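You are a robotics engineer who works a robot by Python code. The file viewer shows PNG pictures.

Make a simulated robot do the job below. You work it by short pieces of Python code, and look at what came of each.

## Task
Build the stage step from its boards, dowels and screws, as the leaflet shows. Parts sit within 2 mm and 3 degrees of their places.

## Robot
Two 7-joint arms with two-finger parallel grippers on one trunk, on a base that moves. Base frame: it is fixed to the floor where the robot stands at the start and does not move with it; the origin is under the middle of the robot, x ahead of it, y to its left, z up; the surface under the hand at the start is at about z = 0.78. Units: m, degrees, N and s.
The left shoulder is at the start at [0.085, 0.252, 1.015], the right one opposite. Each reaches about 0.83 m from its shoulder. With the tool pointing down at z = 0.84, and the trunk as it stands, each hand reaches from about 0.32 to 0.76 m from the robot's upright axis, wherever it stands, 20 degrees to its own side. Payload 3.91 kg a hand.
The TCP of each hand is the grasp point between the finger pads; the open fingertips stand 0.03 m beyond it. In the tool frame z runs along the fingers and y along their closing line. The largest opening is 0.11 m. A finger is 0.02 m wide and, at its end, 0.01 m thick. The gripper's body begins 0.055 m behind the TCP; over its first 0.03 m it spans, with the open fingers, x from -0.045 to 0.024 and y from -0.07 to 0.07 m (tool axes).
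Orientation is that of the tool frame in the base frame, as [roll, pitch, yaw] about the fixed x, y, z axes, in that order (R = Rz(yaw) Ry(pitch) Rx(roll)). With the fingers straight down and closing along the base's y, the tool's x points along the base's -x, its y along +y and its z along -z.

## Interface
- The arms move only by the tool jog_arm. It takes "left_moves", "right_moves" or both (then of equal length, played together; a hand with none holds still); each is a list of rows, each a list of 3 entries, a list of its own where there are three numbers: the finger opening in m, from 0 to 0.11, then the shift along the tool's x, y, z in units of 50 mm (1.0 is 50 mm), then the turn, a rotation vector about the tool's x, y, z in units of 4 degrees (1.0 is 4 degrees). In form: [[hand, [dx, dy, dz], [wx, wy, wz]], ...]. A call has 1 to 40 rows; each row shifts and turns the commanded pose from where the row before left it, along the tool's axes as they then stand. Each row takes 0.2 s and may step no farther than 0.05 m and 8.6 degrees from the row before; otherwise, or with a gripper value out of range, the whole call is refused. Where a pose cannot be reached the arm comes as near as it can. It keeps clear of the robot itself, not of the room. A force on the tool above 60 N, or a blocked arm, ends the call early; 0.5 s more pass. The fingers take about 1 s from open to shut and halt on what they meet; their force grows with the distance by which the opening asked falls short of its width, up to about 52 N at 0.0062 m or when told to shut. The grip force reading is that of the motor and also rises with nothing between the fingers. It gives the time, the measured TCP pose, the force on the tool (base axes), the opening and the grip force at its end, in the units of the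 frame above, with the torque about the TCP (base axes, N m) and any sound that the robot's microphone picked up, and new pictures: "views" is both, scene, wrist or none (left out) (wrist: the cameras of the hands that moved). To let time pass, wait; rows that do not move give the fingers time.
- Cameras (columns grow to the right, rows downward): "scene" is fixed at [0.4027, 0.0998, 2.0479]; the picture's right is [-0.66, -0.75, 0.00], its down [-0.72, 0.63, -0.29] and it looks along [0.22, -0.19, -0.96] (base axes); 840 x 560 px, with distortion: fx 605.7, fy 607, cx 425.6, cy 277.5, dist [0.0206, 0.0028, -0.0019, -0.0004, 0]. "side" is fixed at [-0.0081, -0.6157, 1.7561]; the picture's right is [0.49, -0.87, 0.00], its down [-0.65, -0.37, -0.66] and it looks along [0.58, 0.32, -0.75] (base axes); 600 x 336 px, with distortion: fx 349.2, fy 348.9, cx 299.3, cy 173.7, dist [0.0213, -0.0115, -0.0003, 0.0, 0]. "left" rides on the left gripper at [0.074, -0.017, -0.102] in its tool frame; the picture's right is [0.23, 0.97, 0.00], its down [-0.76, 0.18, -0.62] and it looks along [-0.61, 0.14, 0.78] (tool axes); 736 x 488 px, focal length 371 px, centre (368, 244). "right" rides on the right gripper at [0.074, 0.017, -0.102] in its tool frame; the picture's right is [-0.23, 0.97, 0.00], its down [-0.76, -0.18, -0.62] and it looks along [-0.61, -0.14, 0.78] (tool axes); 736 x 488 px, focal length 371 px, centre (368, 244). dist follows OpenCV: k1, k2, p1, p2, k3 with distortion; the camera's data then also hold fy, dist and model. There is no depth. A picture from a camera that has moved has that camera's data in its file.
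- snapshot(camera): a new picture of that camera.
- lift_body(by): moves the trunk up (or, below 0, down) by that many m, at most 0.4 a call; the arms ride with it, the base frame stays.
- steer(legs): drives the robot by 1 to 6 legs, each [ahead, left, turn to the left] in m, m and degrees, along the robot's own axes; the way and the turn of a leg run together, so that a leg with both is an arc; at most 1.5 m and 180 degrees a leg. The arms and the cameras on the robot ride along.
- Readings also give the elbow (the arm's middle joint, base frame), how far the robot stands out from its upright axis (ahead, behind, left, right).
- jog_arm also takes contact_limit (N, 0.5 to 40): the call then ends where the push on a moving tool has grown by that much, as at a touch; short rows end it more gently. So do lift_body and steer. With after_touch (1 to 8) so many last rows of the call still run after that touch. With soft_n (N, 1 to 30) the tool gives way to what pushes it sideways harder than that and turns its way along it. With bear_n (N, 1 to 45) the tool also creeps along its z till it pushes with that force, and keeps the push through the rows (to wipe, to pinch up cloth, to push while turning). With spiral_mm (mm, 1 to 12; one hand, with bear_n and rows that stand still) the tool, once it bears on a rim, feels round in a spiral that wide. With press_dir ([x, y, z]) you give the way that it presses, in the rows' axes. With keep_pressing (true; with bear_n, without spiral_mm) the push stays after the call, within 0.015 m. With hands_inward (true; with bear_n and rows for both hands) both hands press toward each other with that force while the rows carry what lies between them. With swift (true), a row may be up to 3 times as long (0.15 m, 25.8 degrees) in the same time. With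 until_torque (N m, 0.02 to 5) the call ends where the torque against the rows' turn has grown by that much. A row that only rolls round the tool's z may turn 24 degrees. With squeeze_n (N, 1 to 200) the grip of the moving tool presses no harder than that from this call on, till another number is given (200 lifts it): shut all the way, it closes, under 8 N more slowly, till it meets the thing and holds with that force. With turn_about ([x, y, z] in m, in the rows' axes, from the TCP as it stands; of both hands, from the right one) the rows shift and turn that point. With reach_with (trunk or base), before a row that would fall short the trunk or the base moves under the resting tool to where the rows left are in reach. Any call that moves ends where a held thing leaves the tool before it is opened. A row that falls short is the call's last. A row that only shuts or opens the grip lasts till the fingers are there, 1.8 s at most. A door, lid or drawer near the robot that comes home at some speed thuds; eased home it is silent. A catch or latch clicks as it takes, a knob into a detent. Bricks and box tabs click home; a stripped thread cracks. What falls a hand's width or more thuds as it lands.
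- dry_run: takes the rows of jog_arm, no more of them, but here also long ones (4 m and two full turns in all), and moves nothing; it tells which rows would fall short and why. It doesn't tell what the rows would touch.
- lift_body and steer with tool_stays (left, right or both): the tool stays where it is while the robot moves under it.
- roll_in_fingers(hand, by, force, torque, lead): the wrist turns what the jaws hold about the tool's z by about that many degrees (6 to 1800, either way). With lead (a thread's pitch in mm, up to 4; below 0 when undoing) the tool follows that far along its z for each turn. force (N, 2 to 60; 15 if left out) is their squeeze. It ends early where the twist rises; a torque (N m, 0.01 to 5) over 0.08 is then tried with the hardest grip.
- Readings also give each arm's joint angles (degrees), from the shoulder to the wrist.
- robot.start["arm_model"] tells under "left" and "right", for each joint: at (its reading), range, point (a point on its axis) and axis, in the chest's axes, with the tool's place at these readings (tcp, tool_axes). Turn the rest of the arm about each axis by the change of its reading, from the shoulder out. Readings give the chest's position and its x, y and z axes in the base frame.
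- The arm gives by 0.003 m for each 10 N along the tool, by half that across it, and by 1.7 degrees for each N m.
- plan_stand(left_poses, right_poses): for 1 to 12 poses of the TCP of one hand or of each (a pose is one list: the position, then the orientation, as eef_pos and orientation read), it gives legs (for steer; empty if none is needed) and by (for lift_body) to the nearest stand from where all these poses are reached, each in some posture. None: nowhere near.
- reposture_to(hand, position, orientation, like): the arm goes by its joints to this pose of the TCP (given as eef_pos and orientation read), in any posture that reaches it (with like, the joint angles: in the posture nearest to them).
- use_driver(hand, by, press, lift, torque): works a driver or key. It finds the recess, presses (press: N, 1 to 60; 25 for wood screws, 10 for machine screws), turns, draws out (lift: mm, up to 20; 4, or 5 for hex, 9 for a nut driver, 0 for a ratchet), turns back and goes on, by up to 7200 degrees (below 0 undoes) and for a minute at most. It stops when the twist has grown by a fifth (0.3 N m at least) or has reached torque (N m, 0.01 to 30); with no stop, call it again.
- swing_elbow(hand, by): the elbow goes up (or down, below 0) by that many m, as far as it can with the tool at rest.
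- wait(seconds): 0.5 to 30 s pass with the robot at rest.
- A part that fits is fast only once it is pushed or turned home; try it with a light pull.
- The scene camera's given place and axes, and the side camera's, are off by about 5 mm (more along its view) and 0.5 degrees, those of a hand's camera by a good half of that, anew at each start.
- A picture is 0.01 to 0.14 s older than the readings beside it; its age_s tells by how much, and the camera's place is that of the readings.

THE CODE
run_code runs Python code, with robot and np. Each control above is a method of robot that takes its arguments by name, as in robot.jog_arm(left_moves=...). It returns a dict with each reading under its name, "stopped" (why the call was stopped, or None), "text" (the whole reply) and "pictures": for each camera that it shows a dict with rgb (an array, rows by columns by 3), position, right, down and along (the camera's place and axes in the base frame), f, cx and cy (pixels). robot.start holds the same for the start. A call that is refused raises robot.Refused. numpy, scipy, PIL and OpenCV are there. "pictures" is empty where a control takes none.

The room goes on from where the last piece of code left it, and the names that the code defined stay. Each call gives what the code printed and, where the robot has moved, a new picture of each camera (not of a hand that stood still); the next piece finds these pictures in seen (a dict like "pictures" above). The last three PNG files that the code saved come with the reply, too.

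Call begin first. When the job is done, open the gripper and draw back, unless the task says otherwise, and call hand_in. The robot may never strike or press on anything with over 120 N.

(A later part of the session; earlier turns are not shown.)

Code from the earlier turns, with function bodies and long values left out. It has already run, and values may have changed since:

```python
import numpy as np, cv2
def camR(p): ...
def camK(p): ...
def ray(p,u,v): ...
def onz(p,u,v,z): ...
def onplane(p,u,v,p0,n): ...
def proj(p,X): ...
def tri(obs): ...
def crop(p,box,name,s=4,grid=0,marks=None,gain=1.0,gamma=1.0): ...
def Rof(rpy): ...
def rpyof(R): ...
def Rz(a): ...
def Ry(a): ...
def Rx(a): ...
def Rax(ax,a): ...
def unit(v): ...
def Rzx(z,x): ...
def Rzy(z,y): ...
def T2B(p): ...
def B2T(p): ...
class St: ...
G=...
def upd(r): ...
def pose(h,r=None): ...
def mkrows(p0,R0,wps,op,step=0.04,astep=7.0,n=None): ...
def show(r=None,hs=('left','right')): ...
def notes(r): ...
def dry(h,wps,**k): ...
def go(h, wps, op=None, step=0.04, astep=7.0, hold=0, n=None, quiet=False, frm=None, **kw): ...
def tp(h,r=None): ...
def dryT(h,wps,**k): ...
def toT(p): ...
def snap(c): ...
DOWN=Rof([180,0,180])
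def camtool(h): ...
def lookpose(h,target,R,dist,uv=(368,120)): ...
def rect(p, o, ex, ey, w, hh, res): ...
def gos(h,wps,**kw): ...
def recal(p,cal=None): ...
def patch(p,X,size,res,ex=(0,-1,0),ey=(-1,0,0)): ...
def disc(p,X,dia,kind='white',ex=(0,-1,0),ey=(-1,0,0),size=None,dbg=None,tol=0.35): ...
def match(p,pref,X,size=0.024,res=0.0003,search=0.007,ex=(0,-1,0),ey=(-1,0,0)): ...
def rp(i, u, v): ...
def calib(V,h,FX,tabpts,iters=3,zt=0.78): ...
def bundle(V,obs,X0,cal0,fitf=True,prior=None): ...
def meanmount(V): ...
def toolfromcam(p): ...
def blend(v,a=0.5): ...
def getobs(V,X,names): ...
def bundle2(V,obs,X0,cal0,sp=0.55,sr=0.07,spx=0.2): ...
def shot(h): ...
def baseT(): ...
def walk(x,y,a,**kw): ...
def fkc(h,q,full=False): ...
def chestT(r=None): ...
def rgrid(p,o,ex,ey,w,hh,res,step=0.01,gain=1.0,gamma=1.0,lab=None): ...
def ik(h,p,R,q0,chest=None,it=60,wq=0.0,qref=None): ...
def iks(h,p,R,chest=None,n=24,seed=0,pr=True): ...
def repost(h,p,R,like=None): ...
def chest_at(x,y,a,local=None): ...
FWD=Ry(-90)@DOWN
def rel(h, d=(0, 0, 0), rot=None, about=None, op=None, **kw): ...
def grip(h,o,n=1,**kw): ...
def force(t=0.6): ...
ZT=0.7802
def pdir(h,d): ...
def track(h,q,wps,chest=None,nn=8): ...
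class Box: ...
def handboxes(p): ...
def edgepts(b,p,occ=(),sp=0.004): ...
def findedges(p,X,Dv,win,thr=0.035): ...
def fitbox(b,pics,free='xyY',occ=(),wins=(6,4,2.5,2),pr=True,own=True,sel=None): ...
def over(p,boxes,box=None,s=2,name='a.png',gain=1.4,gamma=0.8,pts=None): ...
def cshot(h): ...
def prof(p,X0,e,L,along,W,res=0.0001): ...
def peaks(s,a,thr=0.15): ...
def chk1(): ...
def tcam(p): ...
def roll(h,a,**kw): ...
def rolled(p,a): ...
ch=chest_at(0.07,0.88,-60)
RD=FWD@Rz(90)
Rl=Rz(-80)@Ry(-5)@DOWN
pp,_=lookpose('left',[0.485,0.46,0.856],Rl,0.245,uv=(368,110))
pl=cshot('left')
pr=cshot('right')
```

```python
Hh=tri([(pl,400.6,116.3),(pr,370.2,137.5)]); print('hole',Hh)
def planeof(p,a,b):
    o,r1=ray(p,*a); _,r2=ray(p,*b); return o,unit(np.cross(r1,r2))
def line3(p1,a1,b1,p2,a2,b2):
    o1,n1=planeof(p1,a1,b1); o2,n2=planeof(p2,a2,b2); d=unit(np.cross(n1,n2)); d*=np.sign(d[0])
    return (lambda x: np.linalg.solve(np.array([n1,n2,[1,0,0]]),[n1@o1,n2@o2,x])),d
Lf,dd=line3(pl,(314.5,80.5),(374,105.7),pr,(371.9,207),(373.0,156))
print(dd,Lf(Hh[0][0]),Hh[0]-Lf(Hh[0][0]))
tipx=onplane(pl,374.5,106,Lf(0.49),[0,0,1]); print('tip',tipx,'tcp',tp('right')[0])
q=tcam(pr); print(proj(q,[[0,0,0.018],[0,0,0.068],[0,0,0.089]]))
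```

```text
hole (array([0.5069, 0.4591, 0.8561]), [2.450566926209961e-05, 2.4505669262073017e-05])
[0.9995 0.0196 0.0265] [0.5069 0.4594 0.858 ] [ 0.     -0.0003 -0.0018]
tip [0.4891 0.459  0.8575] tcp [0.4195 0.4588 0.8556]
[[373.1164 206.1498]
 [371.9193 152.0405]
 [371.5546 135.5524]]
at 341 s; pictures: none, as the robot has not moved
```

```python
rel('right',[0.013,-0.0002,-0.0016],step=0.004,hold=2)
pl=cshot('left'); pr=cshot('right')
crop(pl,(320,60,440,150),'a.png',8,10,gain=1.3,gamma=0.8)
crop(pr,(320,110,420,220),'b.png',8,10,gain=1.6,gamma=0.8)
```

```text
right T [0.4326 0.4582 0.8526] z [1. 0. 0.] y [-0.    -0.003  1.   ] F_T [-0.2  0.3  0.3] M_T [0.02 0.02 0.01] w 0.0087 gf 33.5 q [101.4, 22.1, -89.1, 101.8, 147.8, 20.2, 9.8]
  t 342.0 stopped None base [0.3743, 0.8049, -81.5] trunk [-0.274, 0.241] ['left_mean force: [-0.46, 0.23, -0.25]', 'right_mean force: [0.51, 0.1, -0.15]', "right joints allow a turn about the tool's z of: [180.0, -250.0]"]
at 342 s; pictures: scene, right, side, a.png, b.png
```

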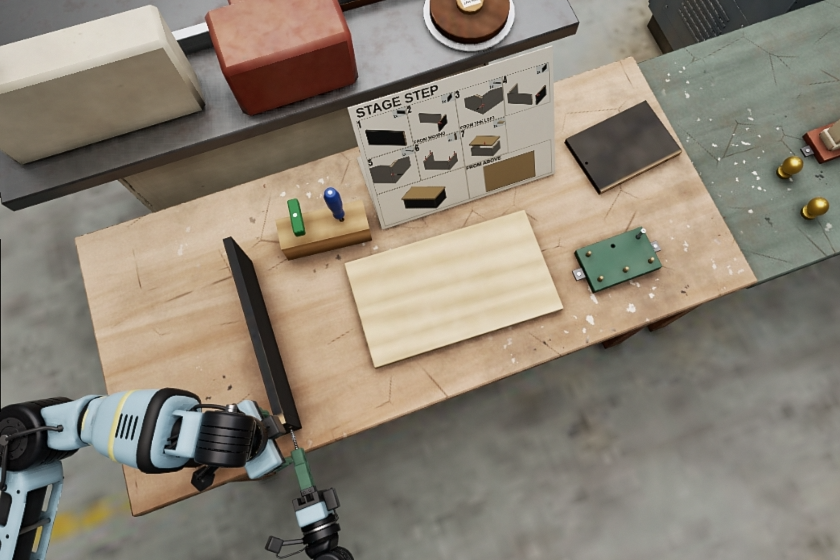

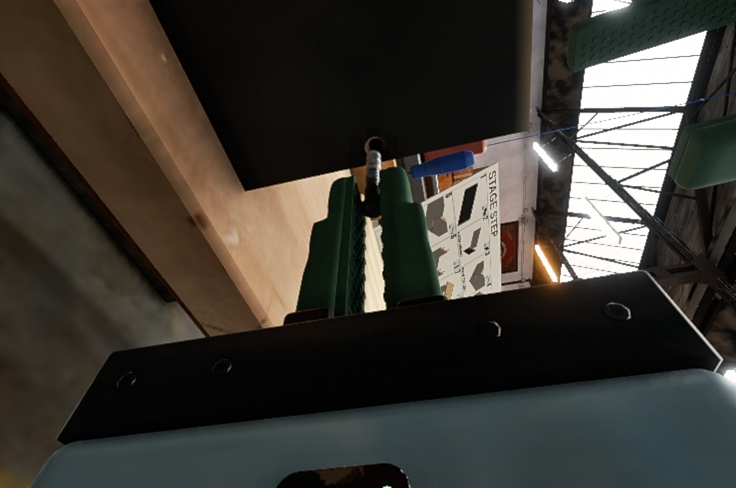

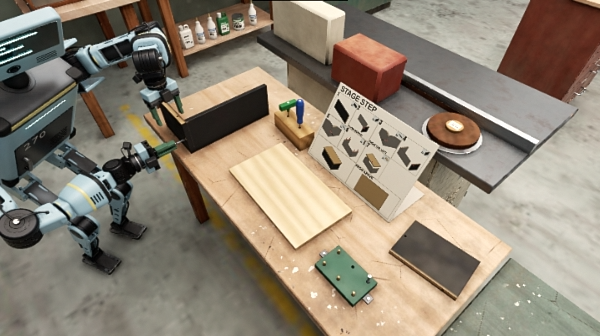

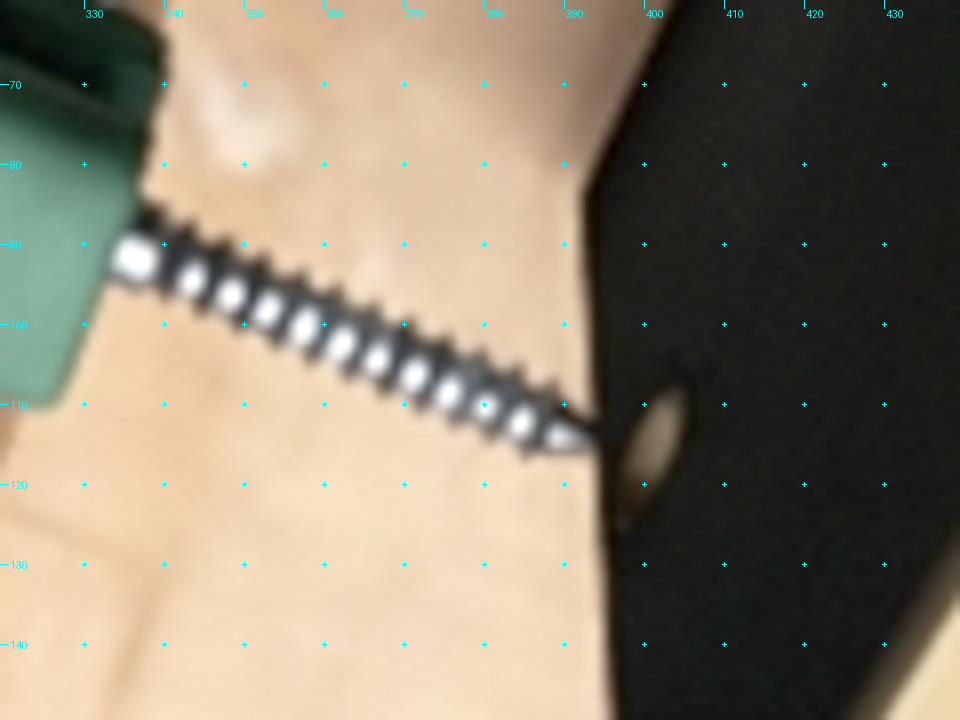

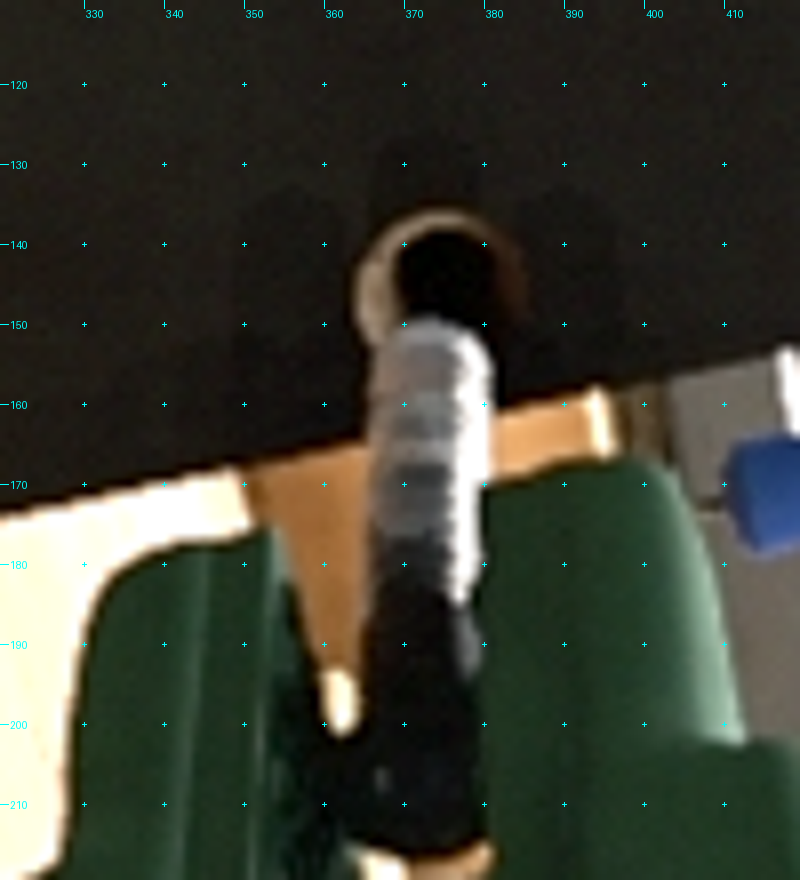

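```python
x0=tp('right')[0][0]
rel('right',[0.0,0.0003,0.0004])
rel('right',[0.032,0,0],step=0.001,contact_limit=2.2)
force(); print('travel',tp('right')[0][0]-x0)
pl=cshot('left'); pr=cshot('right')
crop(pl,(320,60,480,230),'a.png',5,10,gain=1.3,gamma=0.8)
crop(pr,(320,110,420,220),'b.png',8,10,gain=1.6,gamma=0.8)
```

```text
right T [0.4343 0.4596 0.8546] z [ 1.    -0.002  0.   ] y [-0.    -0.005  1.   ] F_T [0.4 0.4 0.5] M_T [-0.06 -0.    0.03] w 0.0087 gf 33.0 q [101.6, 22.0, -89.3, 101.9, 148.1, 20.5, 9.8]
  t 342.5 stopped None base [0.3743, 0.8049, -81.5] trunk [-0.274, 0.241] ["right joints allow a turn about the tool's z of: [180.0, -250.0]"]
right T [0.4453 0.4589 0.855 ] z [ 1.    -0.002  0.   ] y [-0.    -0.003  1.   ] F_T [ 0.  -0.6 -0.1] M_T [-0.01  0.02  0.  ] w 0.0087 gf 33.4 q [101.8, 20.3, -89.1, 99.6, 148.1, 19.9, 10.0]
  t 345.6 stopped stopped in row 13 (right hand): the force on the tool changed by as much as was asked; the commanded pose now lies on the row's line, as far along as the tool got base [0.3743, 0.8049, -81.5] trunk [-0.272, 0.243] ["right joints allow a turn about the tool's z of: [180.0, -250.0]", "stopped in row 13 (right hand): the force on the tool changed by as much as was asked; the commanded pose now lies on the row's line, as far along as the tool got"]
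left F [-0.5 -0.   0.2] M [ 0.01  0.03 -0.04] right F [ 0.2  0.2 -0. ] M [ 0.05 -0.04 -0.03]
travel 0.012600600121193017
at 346 s; pictures: scene, right, side, a.png, b.png
```

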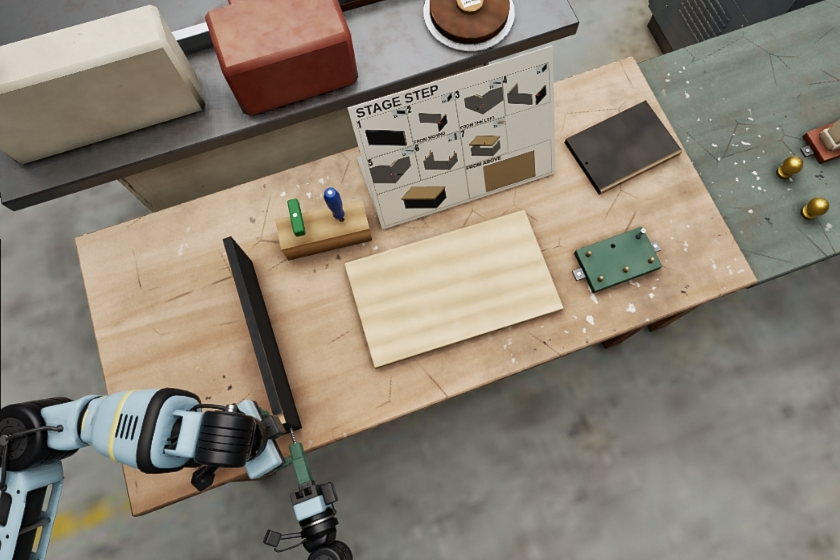

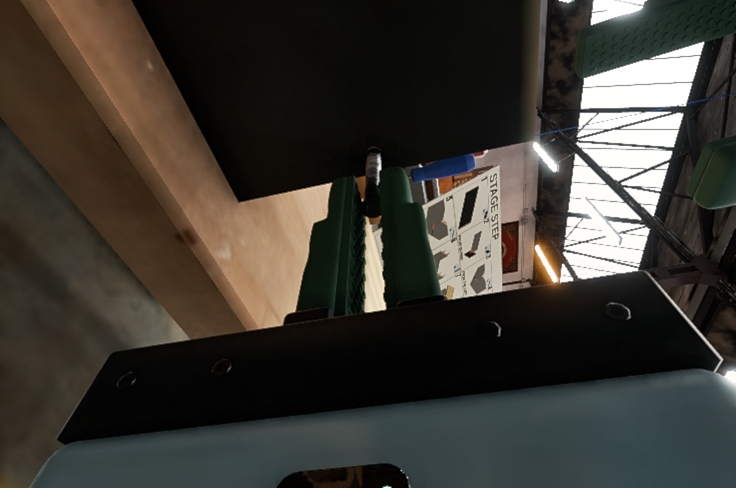

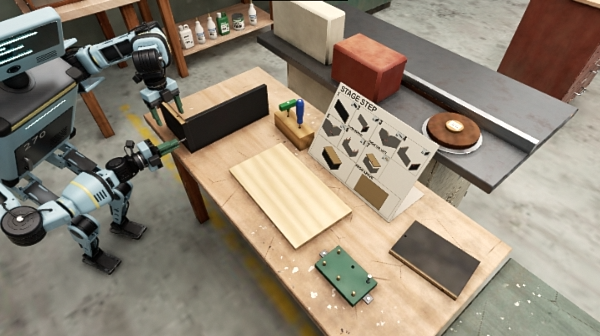

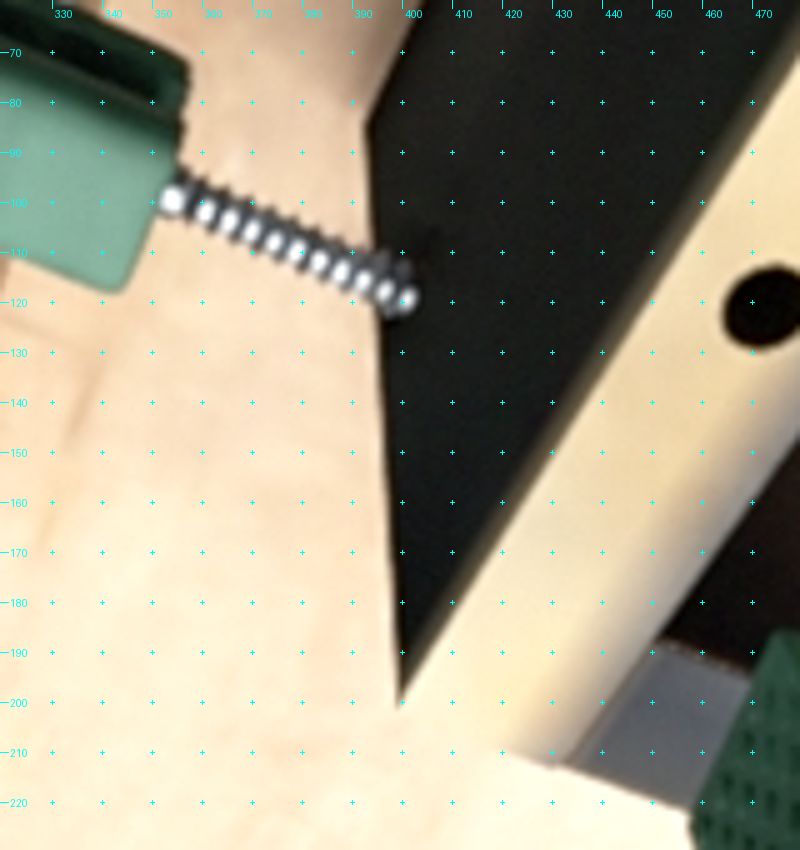

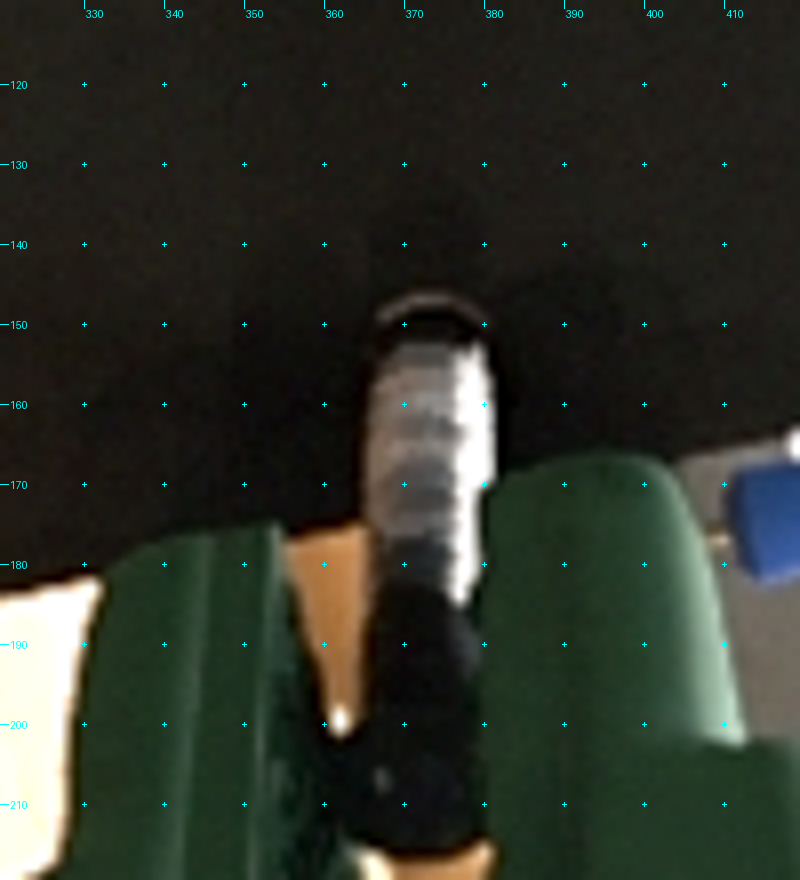

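```python
rel('right',[0.016,0,0],step=0.001,contact_limit=3.2)
force(); print('travel',tp('right')[0][0]-x0)
pl=cshot('left'); pr=cshot('right')
crop(pl,(320,60,480,230),'a.png',5,10,gain=1.3,gamma=0.8)
crop(pr,(320,110,420,220),'b.png',8,10,gain=1.6,gamma=0.8)
```

```text
right T [0.4594 0.4579 0.8548] z [1. 0. 0.] y [-0.    -0.003  1.   ] F_T [-2.3  1.   0.4] M_T [-0.02 -0.01  0.06] w 0.0087 gf 33.1 q [101.9, 17.9, -88.7, 96.4, 147.9, 18.9, 10.3]
  t 349.6 stopped None base [0.3743, 0.8049, -81.5] trunk [-0.272, 0.243] ["right joints allow a turn about the tool's z of: [180.0, -250.0]"]
left F [ 0.3 -0.1  0.1] M [-0.01  0.03 -0.01] right F [-2.3  0.7  0.1] M [-0.02  0.05  0.03]
travel 0.026887353362928468
at 350 s; pictures: scene, right, side, a.png, b.png
```

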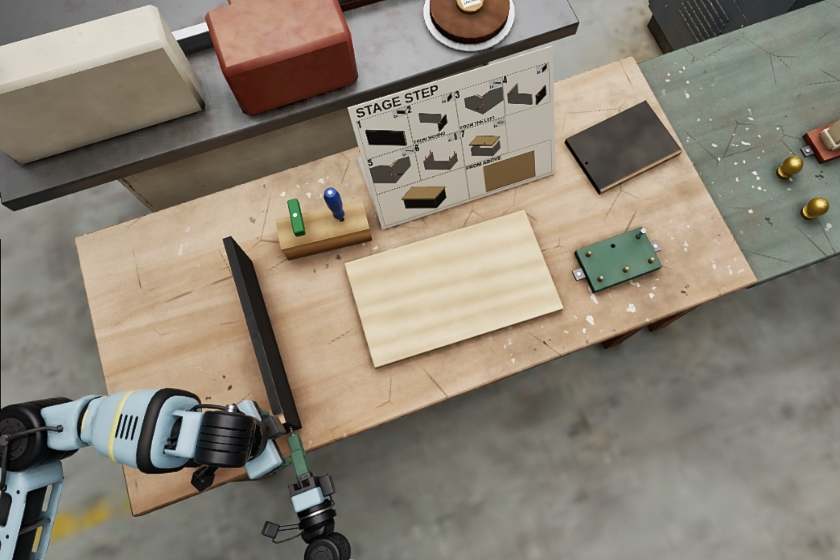

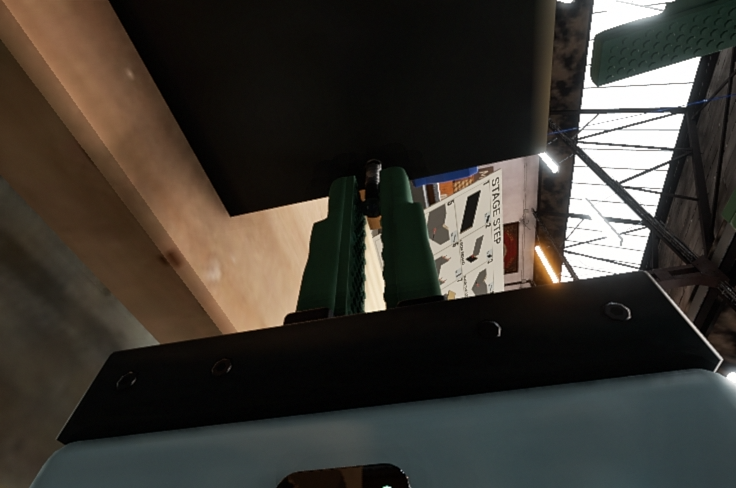

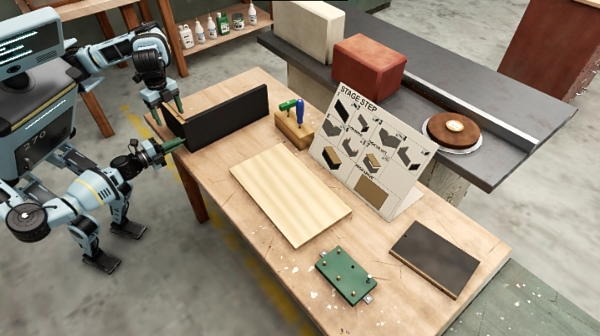

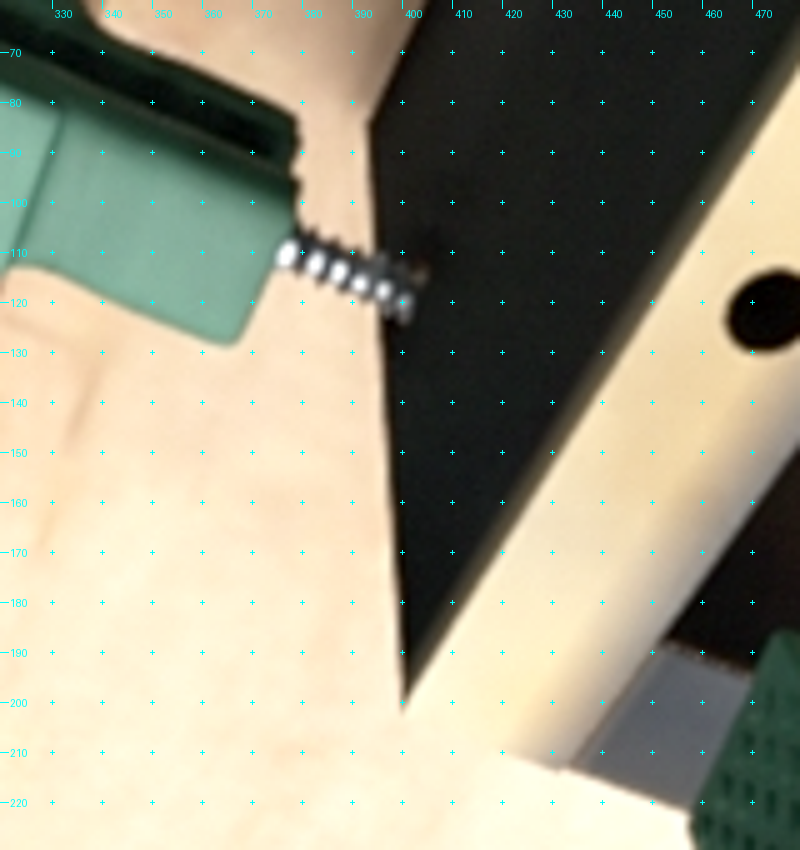

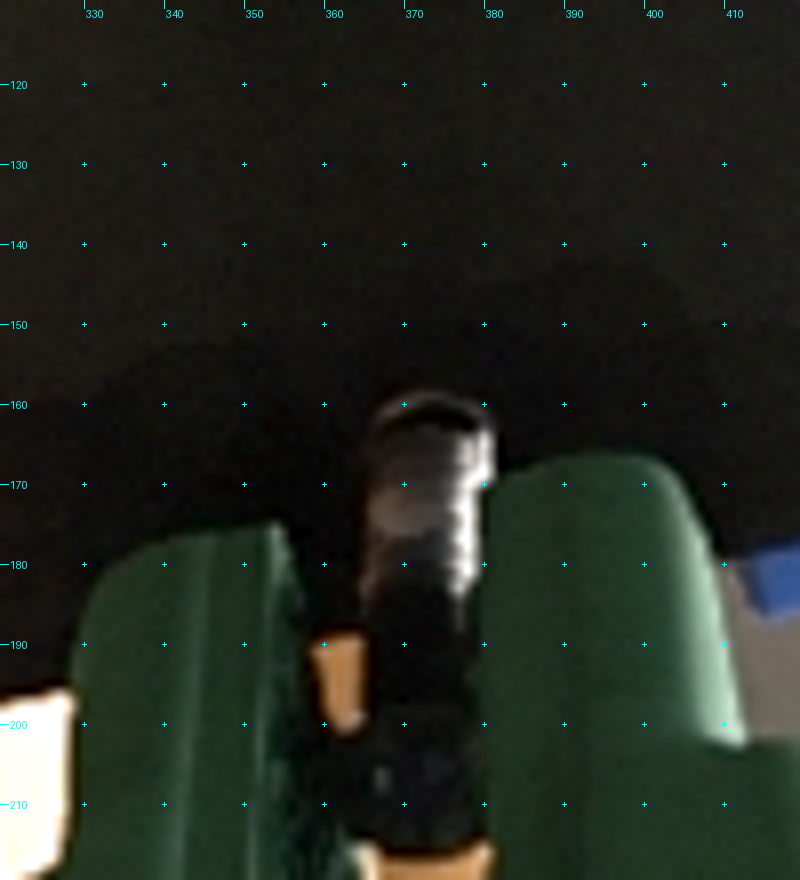

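```python
gos('left',[([0.54,0.465,1.0],Rz(-50)@DOWN),([0.59,0.4595,0.985],DOWN)],op=0.05,step=0.02,hold=2)
go('left',[([0.59,0.4595,0.889],DOWN)],step=0.008,contact_limit=3,hold=2)
pl=cshot('left')
t,R=pl['tool']; print(t)
for x in(0.545,0.57):
    s,a=prof(pl,[x,0.4595,ZT+0.1505],[0,1,0],0.04,[1,0,0],0.006); print(x,peaks(s+0.4595,a,0.3))
```

```text
left T [0.5898 0.4592 0.9852] z [ 0.003  0.    -1.   ] y [-0.002  1.     0.   ] F_T [ 0.7  0.4 -0.6] M_T [-0.02  0.    0.01] w 0.0493 gf 0.1 q [144.1, 31.6, -95.0, 66.9, 103.0, -101.1, 96.3]
  t 353.3 stopped None base [0.3743, 0.8049, -81.5] trunk [-0.272, 0.243] ['left_mean force: [0.09, 0.09, 0.02]', 'right_mean force: [-1.0, -0.03, 0.39]', "left joints allow a turn about the tool's z of: [270.0, -80.0]"]
left T [0.5911 0.4608 0.8891] z [-0.     0.002 -1.   ] y [0.    1.    0.002] F_T [0.5 0.3 1.3] M_T [-0.    0.01 -0.03] w 0.0493 gf 0.1 q [136.0, 34.9, -97.2, 73.9, 98.8, -91.7, 98.9]
  t 358.4 stopped None base [0.3743, 0.8049, -81.5] trunk [-0.272, 0.243] ['left_mean force: [0.16, -0.15, 0.1]', 'right_mean force: [-0.74, 0.27, 0.62]', "left joints allow a turn about the tool's z of: [270.0, -70.0]"]
[0.591  0.4608 0.8882]
0.545 [(0.4403, 0.59), (0.4414, 1.23), (0.4419, 1.04), (0.4436, 2.31), (0.4443, 1.07), (0.4452, 28.6), (0.4461, 0.64), (0.4495, 1.94), (0.45, 11.96), (0.451, 3.76), (0.4555, 0.42), (0.4561, 0.32), (0.4569, 0.47), (0.4579, 0.39), (0.4586, 0.42), (0.4666, 2.1), (0.4672, 39.46), (0.4681, 1.34), (0.4687, 0.66), (0.4706, 0.97), (0.4714, 0.91), (0.4741, 0.57), (0.4752, 0.53), (0.4766, 0.34), (0.4773, 0.32), (0.478, 0.44)]
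0.57 [(0.4405, 1.31), (0.4411, 1.39), (0.4425, 1.4), (0.4436, 1.74), (0.4452, 26.17), (0.4475, 4.33), (0.4491, 0.84), (0.4496, 1.8), (0.4501, 2.45), (0.4509, 1.13), (0.4519, 0.39), (0.4671, 46.94), (0.4693, 9.85), (0.4701, 10.68), (0.4708, 10.66), (0.4749, 0.31), (0.4759, 0.3), (0.4772, 0.35), (0.479, 0.42)]
at 358 s; pictures: scene, left, side
```

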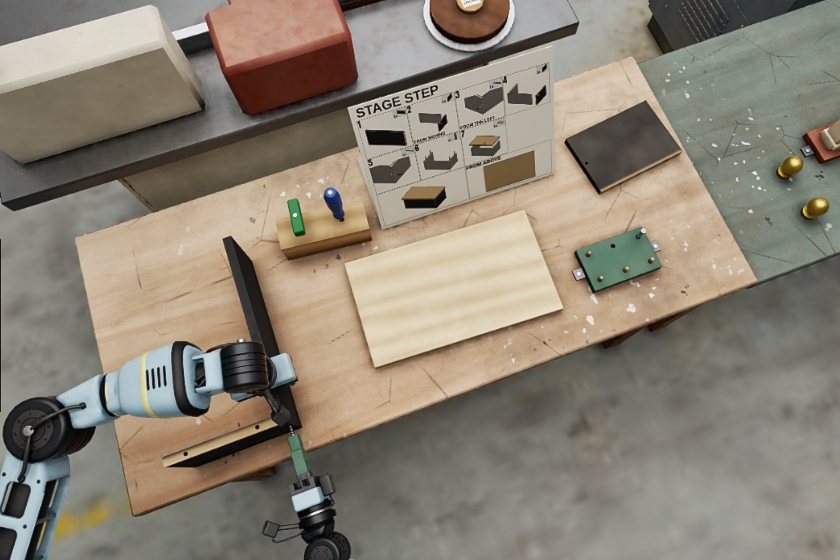

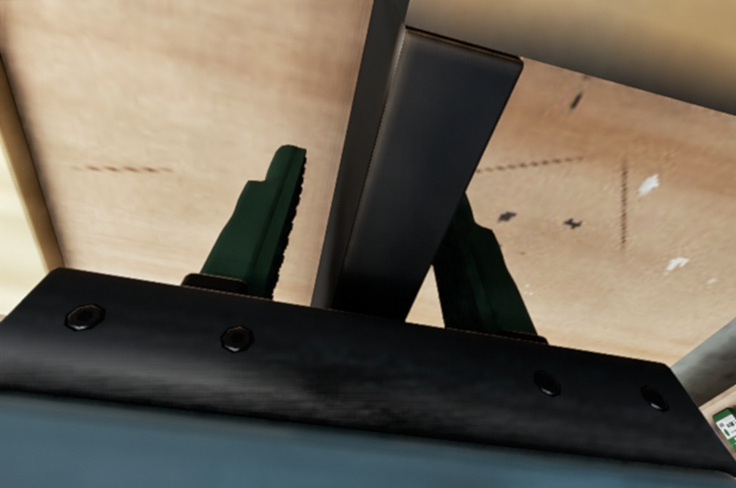

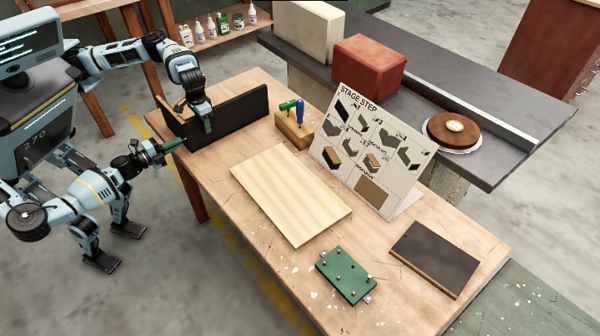

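```python
def centring(h,xs=(0.045,0.02),ztop=None):
    p=cshot(h); t,R=p['tool']; zt=(t[2]-(ZT+0.1505)); q=tcam(p); out=[]
    for x in xs:
        s,a=prof(q,[x,0,zt],[0,1,0],0.04,[1,0,0],0.006); out.append(peaks(s,a,2.0))
    print(out); return p
rel('left',[0,-0.002,0],hold=2); centring('left')
```

```text
left T [0.5925 0.4584 0.8894] z [-0.     0.002 -1.   ] y [0.    1.    0.002] F_T [ 0.9 -0.3 -0.5] M_T [-0.01 -0.01 -0.03] w 0.0493 gf 0.0 q [135.8, 34.5, -97.2, 73.3, 98.8, -91.7, 98.6]
  t 359.1 stopped None base [0.3743, 0.8049, -81.5] trunk [-0.272, 0.243] ['left_mean force: [-0.09, -0.47, -0.19]', 'right_mean force: [-0.78, 0.96, 0.86]', "left joints allow a turn about the tool's z of: [270.0, -70.0]"]
[[(-0.0166, 2.55), (-0.015, 30.5), (-0.0083, 14.51), (-0.0074, 4.7), (0.0086, 2.4), (0.0092, 42.43)], [(-0.0166, 2.02), (-0.015, 27.4), (-0.0122, 3.8), (-0.0083, 3.3), (0.0091, 24.9), (0.0101, 11.02), (0.0108, 9.67)]]
at 359 s; pictures: scene, side
```

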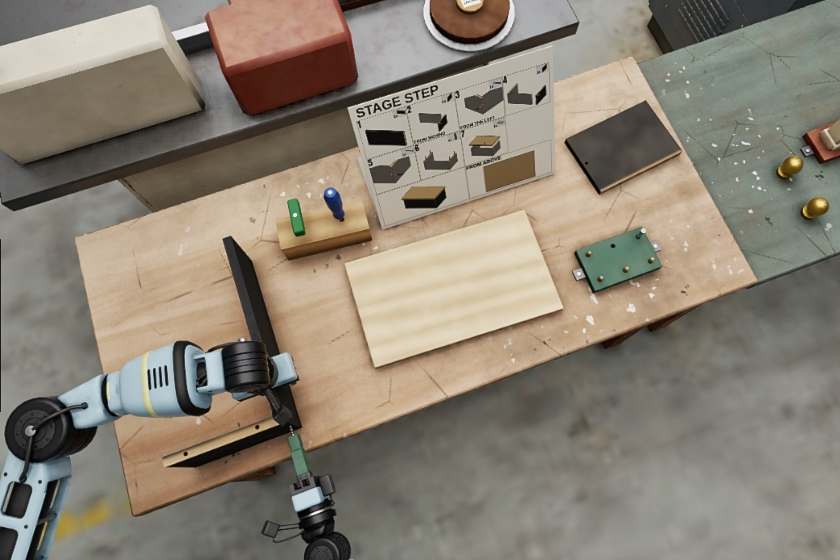

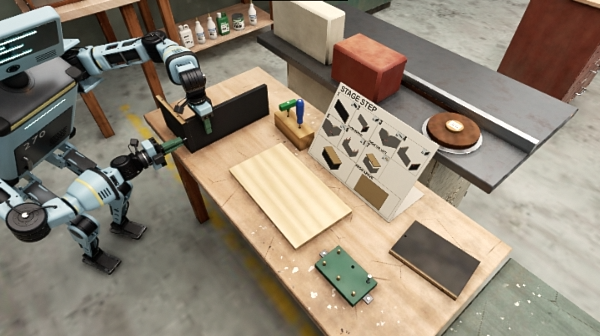

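```python
grip('left',0.023,n=2)
grip('left',0.0,n=3,squeeze_n=200); force(); centring('left')
r=grip('left',0.0,n=8,bear_n=20,keep_pressing=True); force(); pl=centring('left')
pr=cshot('right')
crop(pl,(340,0,600,200),'a.png',4,20,gain=1.5,gamma=0.8)
crop(pr,(320,110,420,220),'b.png',8,10,gain=1.6,gamma=0.8)
```

```text
left T [0.5926 0.4583 0.8894] z [-0.007  0.003 -1.   ] y [0.    1.    0.003] F_T [-0.5  0.2  0.2] M_T [-0.02  0.02 -0.01] w 0.0225 gf 0.0 q [135.7, 34.4, -97.0, 72.8, 99.1, -91.9, 98.3]
  t 360.1 stopped None base [0.3743, 0.8049, -81.5] trunk [-0.272, 0.243] ['left_mean force: [0.05, -0.03, -0.19]', 'right_mean force: [-0.69, 0.57, 0.21]', "left joints allow a turn about the tool's z of: [270.0, -70.0]"]
left T [0.5926 0.4584 0.8895] z [-0.007  0.003 -1.   ] y [0.    1.    0.003] F_T [0.2 1.6 0.1] M_T [-0.02 -0.02  0.02] w 0.0178 gf 52.1 q [135.7, 34.4, -97.0, 72.8, 99.1, -91.9, 98.3]
  t 361.1 stopped None base [0.3743, 0.8049, -81.5] trunk [-0.272, 0.243] ['left_mean force: [0.27, 0.24, 0.0]', 'right_mean force: [-0.93, 0.64, 0.37]', "left joints allow a turn about the tool's z of: [270.0, -70.0]"]
left F [0.4 0.6 0.2] M [ 0.02  0.02 -0.02] right F [-0.7 -0.1  0.4] M [-0.    0.01 -0.02]
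[[(-0.0187, 7.28), (-0.0174, 2.8), (-0.0167, 2.41), (-0.0152, 18.71), (-0.0133, 2.26), (-0.0096, 2.56), (-0.0091, 12.97), (-0.0081, 4.36), (0.0078, 2.64), (0.0084, 42.24)], [(-0.0153, 3.42), (-0.01, 2.49), (-0.009, 3.74), (0.0152, 7.96), (0.0159, 7.6), (0.0165, 7.8), (0.0177, 7.91)]]
left T [0.5926 0.4589 0.8895] z [-0.007 -0.002 -1.   ] y [-0.     1.    -0.002] F_T [ 2.   1.  21.6] M_T [ 0.36  0.12 -0.02] w 0.0178 gf 51.6 q [135.5, 34.5, -96.7, 72.9, 98.9, -91.8, 98.2]
  t 363.5 stopped None base [0.3743, 0.8049, -81.4] trunk [-0.272, 0.243] ['left_mean force: [2.34, 0.26, 16.9]', 'left_still pressing with: 20', 'right_mean force: [0.3, -0.57, -0.43]', "left joints allow a turn about the tool's z of: [270.0, -70.0]"]
left F [ 2.3  1.3 21.1] M [ 0.3   0.09 -0.06] right F [ 0.7 -0.3 -0.8] M [-0.02  0.05  0.01]
[[(-0.0187, 9.61), (-0.0174, 2.97), (-0.0168, 2.41), (-0.0152, 16.58), (-0.0141, 2.14), (-0.0134, 2.47), (-0.0098, 2.1), (-0.0093, 13.29), (-0.0083, 4.55), (0.0072, 2.45), (0.0079, 42.48)], [(-0.0154, 3.31), (-0.0092, 2.85), (0.0151, 7.92), (0.0157, 7.97), (0.017, 8.4), (0.0176, 7.02)]]
at 364 s; pictures: scene, left, side, a.png, b.png
```

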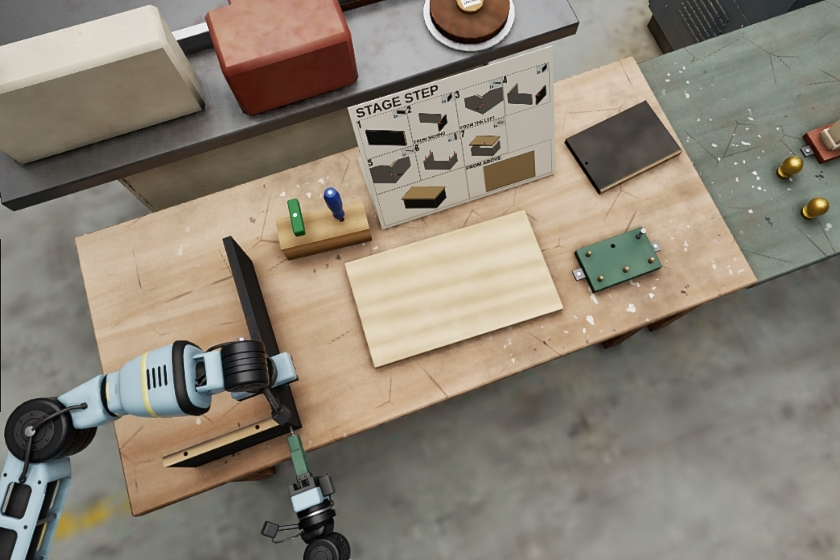

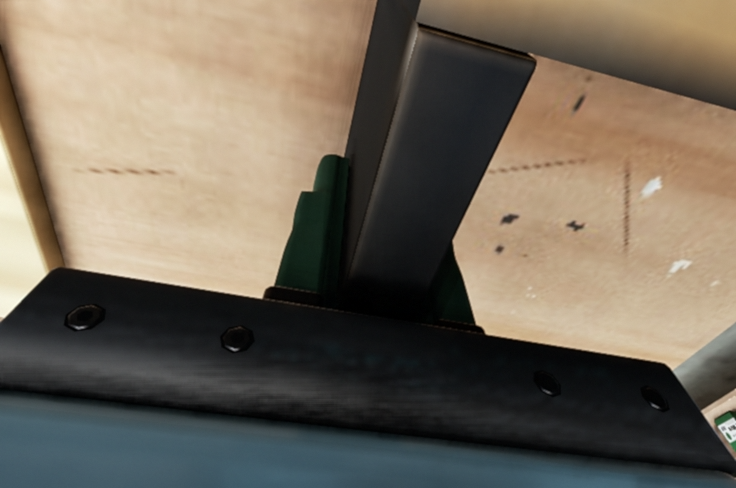

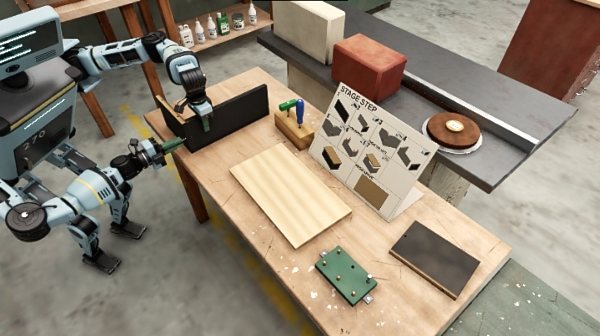

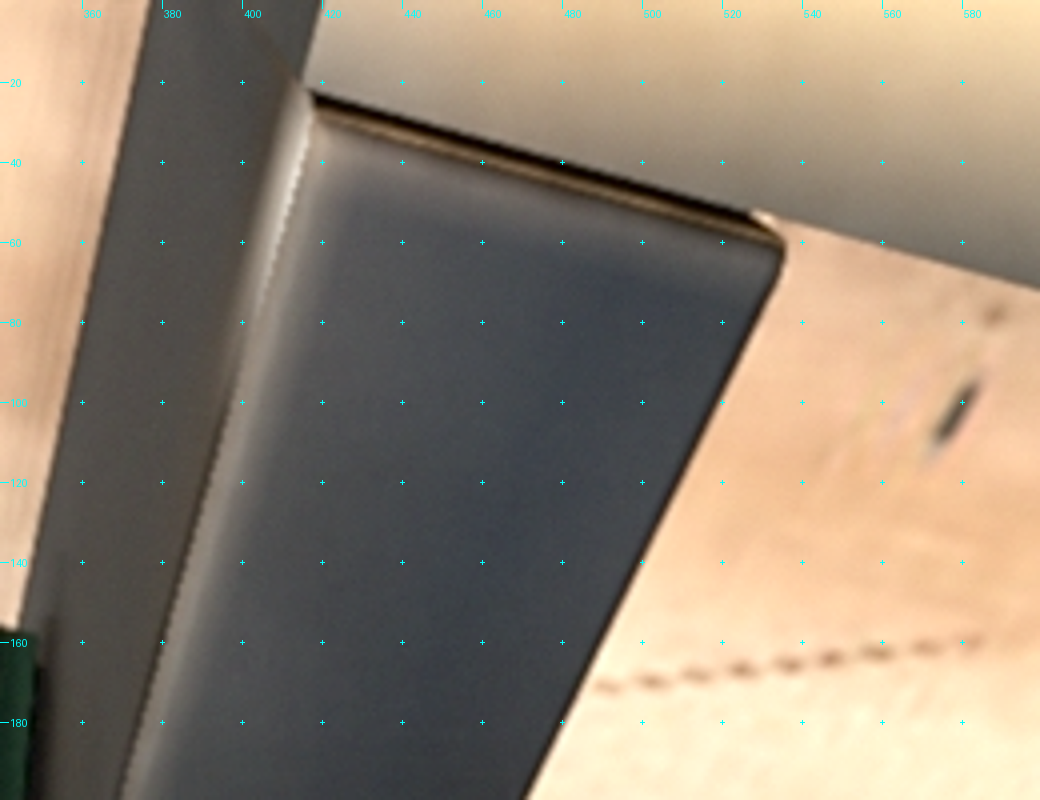

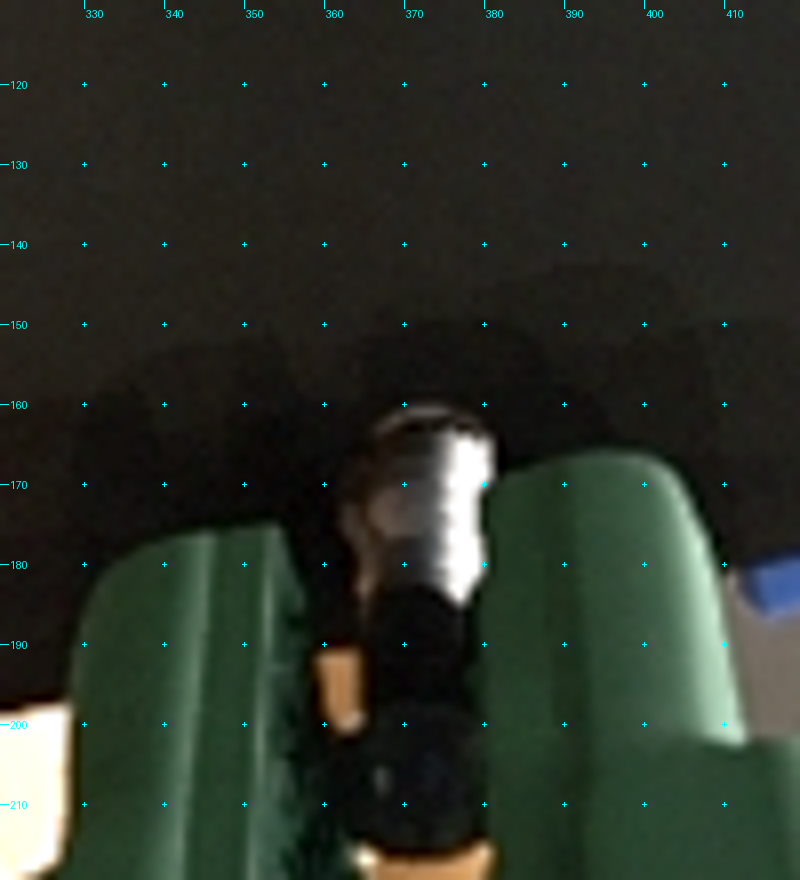

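```python
xa=tp('right')[0][0]
rel('right',[0.006,0,0],step=0.0007,contact_limit=6); force(); print(tp('right')[0][0]-xa)
r=grip('right',0.0,n=5,bear_n=8,keep_pressing=True); force(); print(tp('right')[0][0]-xa)
pr=cshot('right'); crop(pr,(320,110,420,220),'a.png',8,10,gain=1.6,gamma=0.8)
r=upd(robot.roll_in_fingers(hand='right',by=360,force=30,lead=3)); show(r); G.open['right']=r['right_gripper_width']
print(tp('right')[0][0]-xa)
pr=cshot('right'); crop(pr,(320,110,420,220),'b.png',8,10,gain=1.6,gamma=0.8)
```

```text
right T [0.459  0.4585 0.8554] z [ 1.    -0.003 -0.003] y [ 0.003 -0.004  1.   ] F_T [-0.8 -1.2  0.2] M_T [ 0.02  0.06 -0.08] w 0.0087 gf 32.8 q [101.5, 17.6, -88.6, 95.9, 147.5, 18.9, 10.4]
  t 365.6 stopped stopped in row 5 (right hand): the force on the tool changed by as much as was asked; the commanded pose now lies on the row's line, as far along as the tool got base [0.3743, 0.8049, -81.4] trunk [-0.274, 0.241] ['left_still pressing with: 20', "right joints allow a turn about the tool's z of: [180.0, -250.0]", "stopped in row 5 (right hand): the force on the tool changed by as much as was asked; the commanded pose now lies on the row's line, as far along as the tool got"]
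left F [ 2.9  1.4 20.8] M [ 0.29  0.06 -0.05] right F [-0.2 -0.7 -0.7] M [ 0.04  0.1  -0.01]
0.000230084990780699
right T [0.4592 0.4585 0.8558] z [ 1.     0.    -0.003] y [ 0.003 -0.002  1.   ] F_T [-7.2 -0.4  0.1] M_T [ 0.    0.02 -0.03] w 0.0087 gf 33.0 q [101.6, 17.5, -88.7, 95.7, 147.6, 18.7, 10.4]
  t 367.4 stopped None base [0.3743, 0.8049, -81.5] trunk [-0.274, 0.241] ['left_mean force: [3.86, -0.42, 20.26]', 'left_still pressing with: 20', 'right_mean force: [-6.28, 2.49, -0.88]', 'right_still pressing with: 8', "right joints allow a turn about the tool's z of: [180.0, -250.0]"]
left F [ 3.9  1.2 20.1] M [ 0.3   0.11 -0.03] right F [-9.4  0.2 -0.6] M [ 0.02  0.03 -0.05]
0.001300392365408909
left T [0.5912 0.4583 0.8874] z [-0.005 -0.002 -1.   ] y [-0.     1.    -0.002] F_T [ 2.2  0.  20.2] M_T [ 0.3   0.04 -0.02] w 0.0178 gf 52.1 q [135.4, 34.6, -96.7, 72.9, 98.8, -91.7, 98.3]
right T [0.4664 0.459  0.8567] z [ 1.    -0.006 -0.005] y [ 0.004 -0.15   0.989] F_T [ 0.3 -0.7 -0.3] M_T [-0.02  0.02 -0.01] w 0.0162 gf 0.0 q [120.1, 13.5, -111.3, 94.6, 133.0, 31.4, 53.4]
  t 390.9 stopped it turns too hard, or the strokes slip, at about 0.14 N m base [0.3743, 0.8049, -81.5] trunk [-0.274, 0.241] ['left_mean force: [2.81, -0.11, 20.54]', 'left_still pressing with: 20', 'right_mean force: [-0.28, -0.07, -0.06]', 'fingers rolled: 188.0', 'strokes: 4']
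0.0077327414400334415
at 391 s; pictures: scene, right, side, a.png, b.png
```

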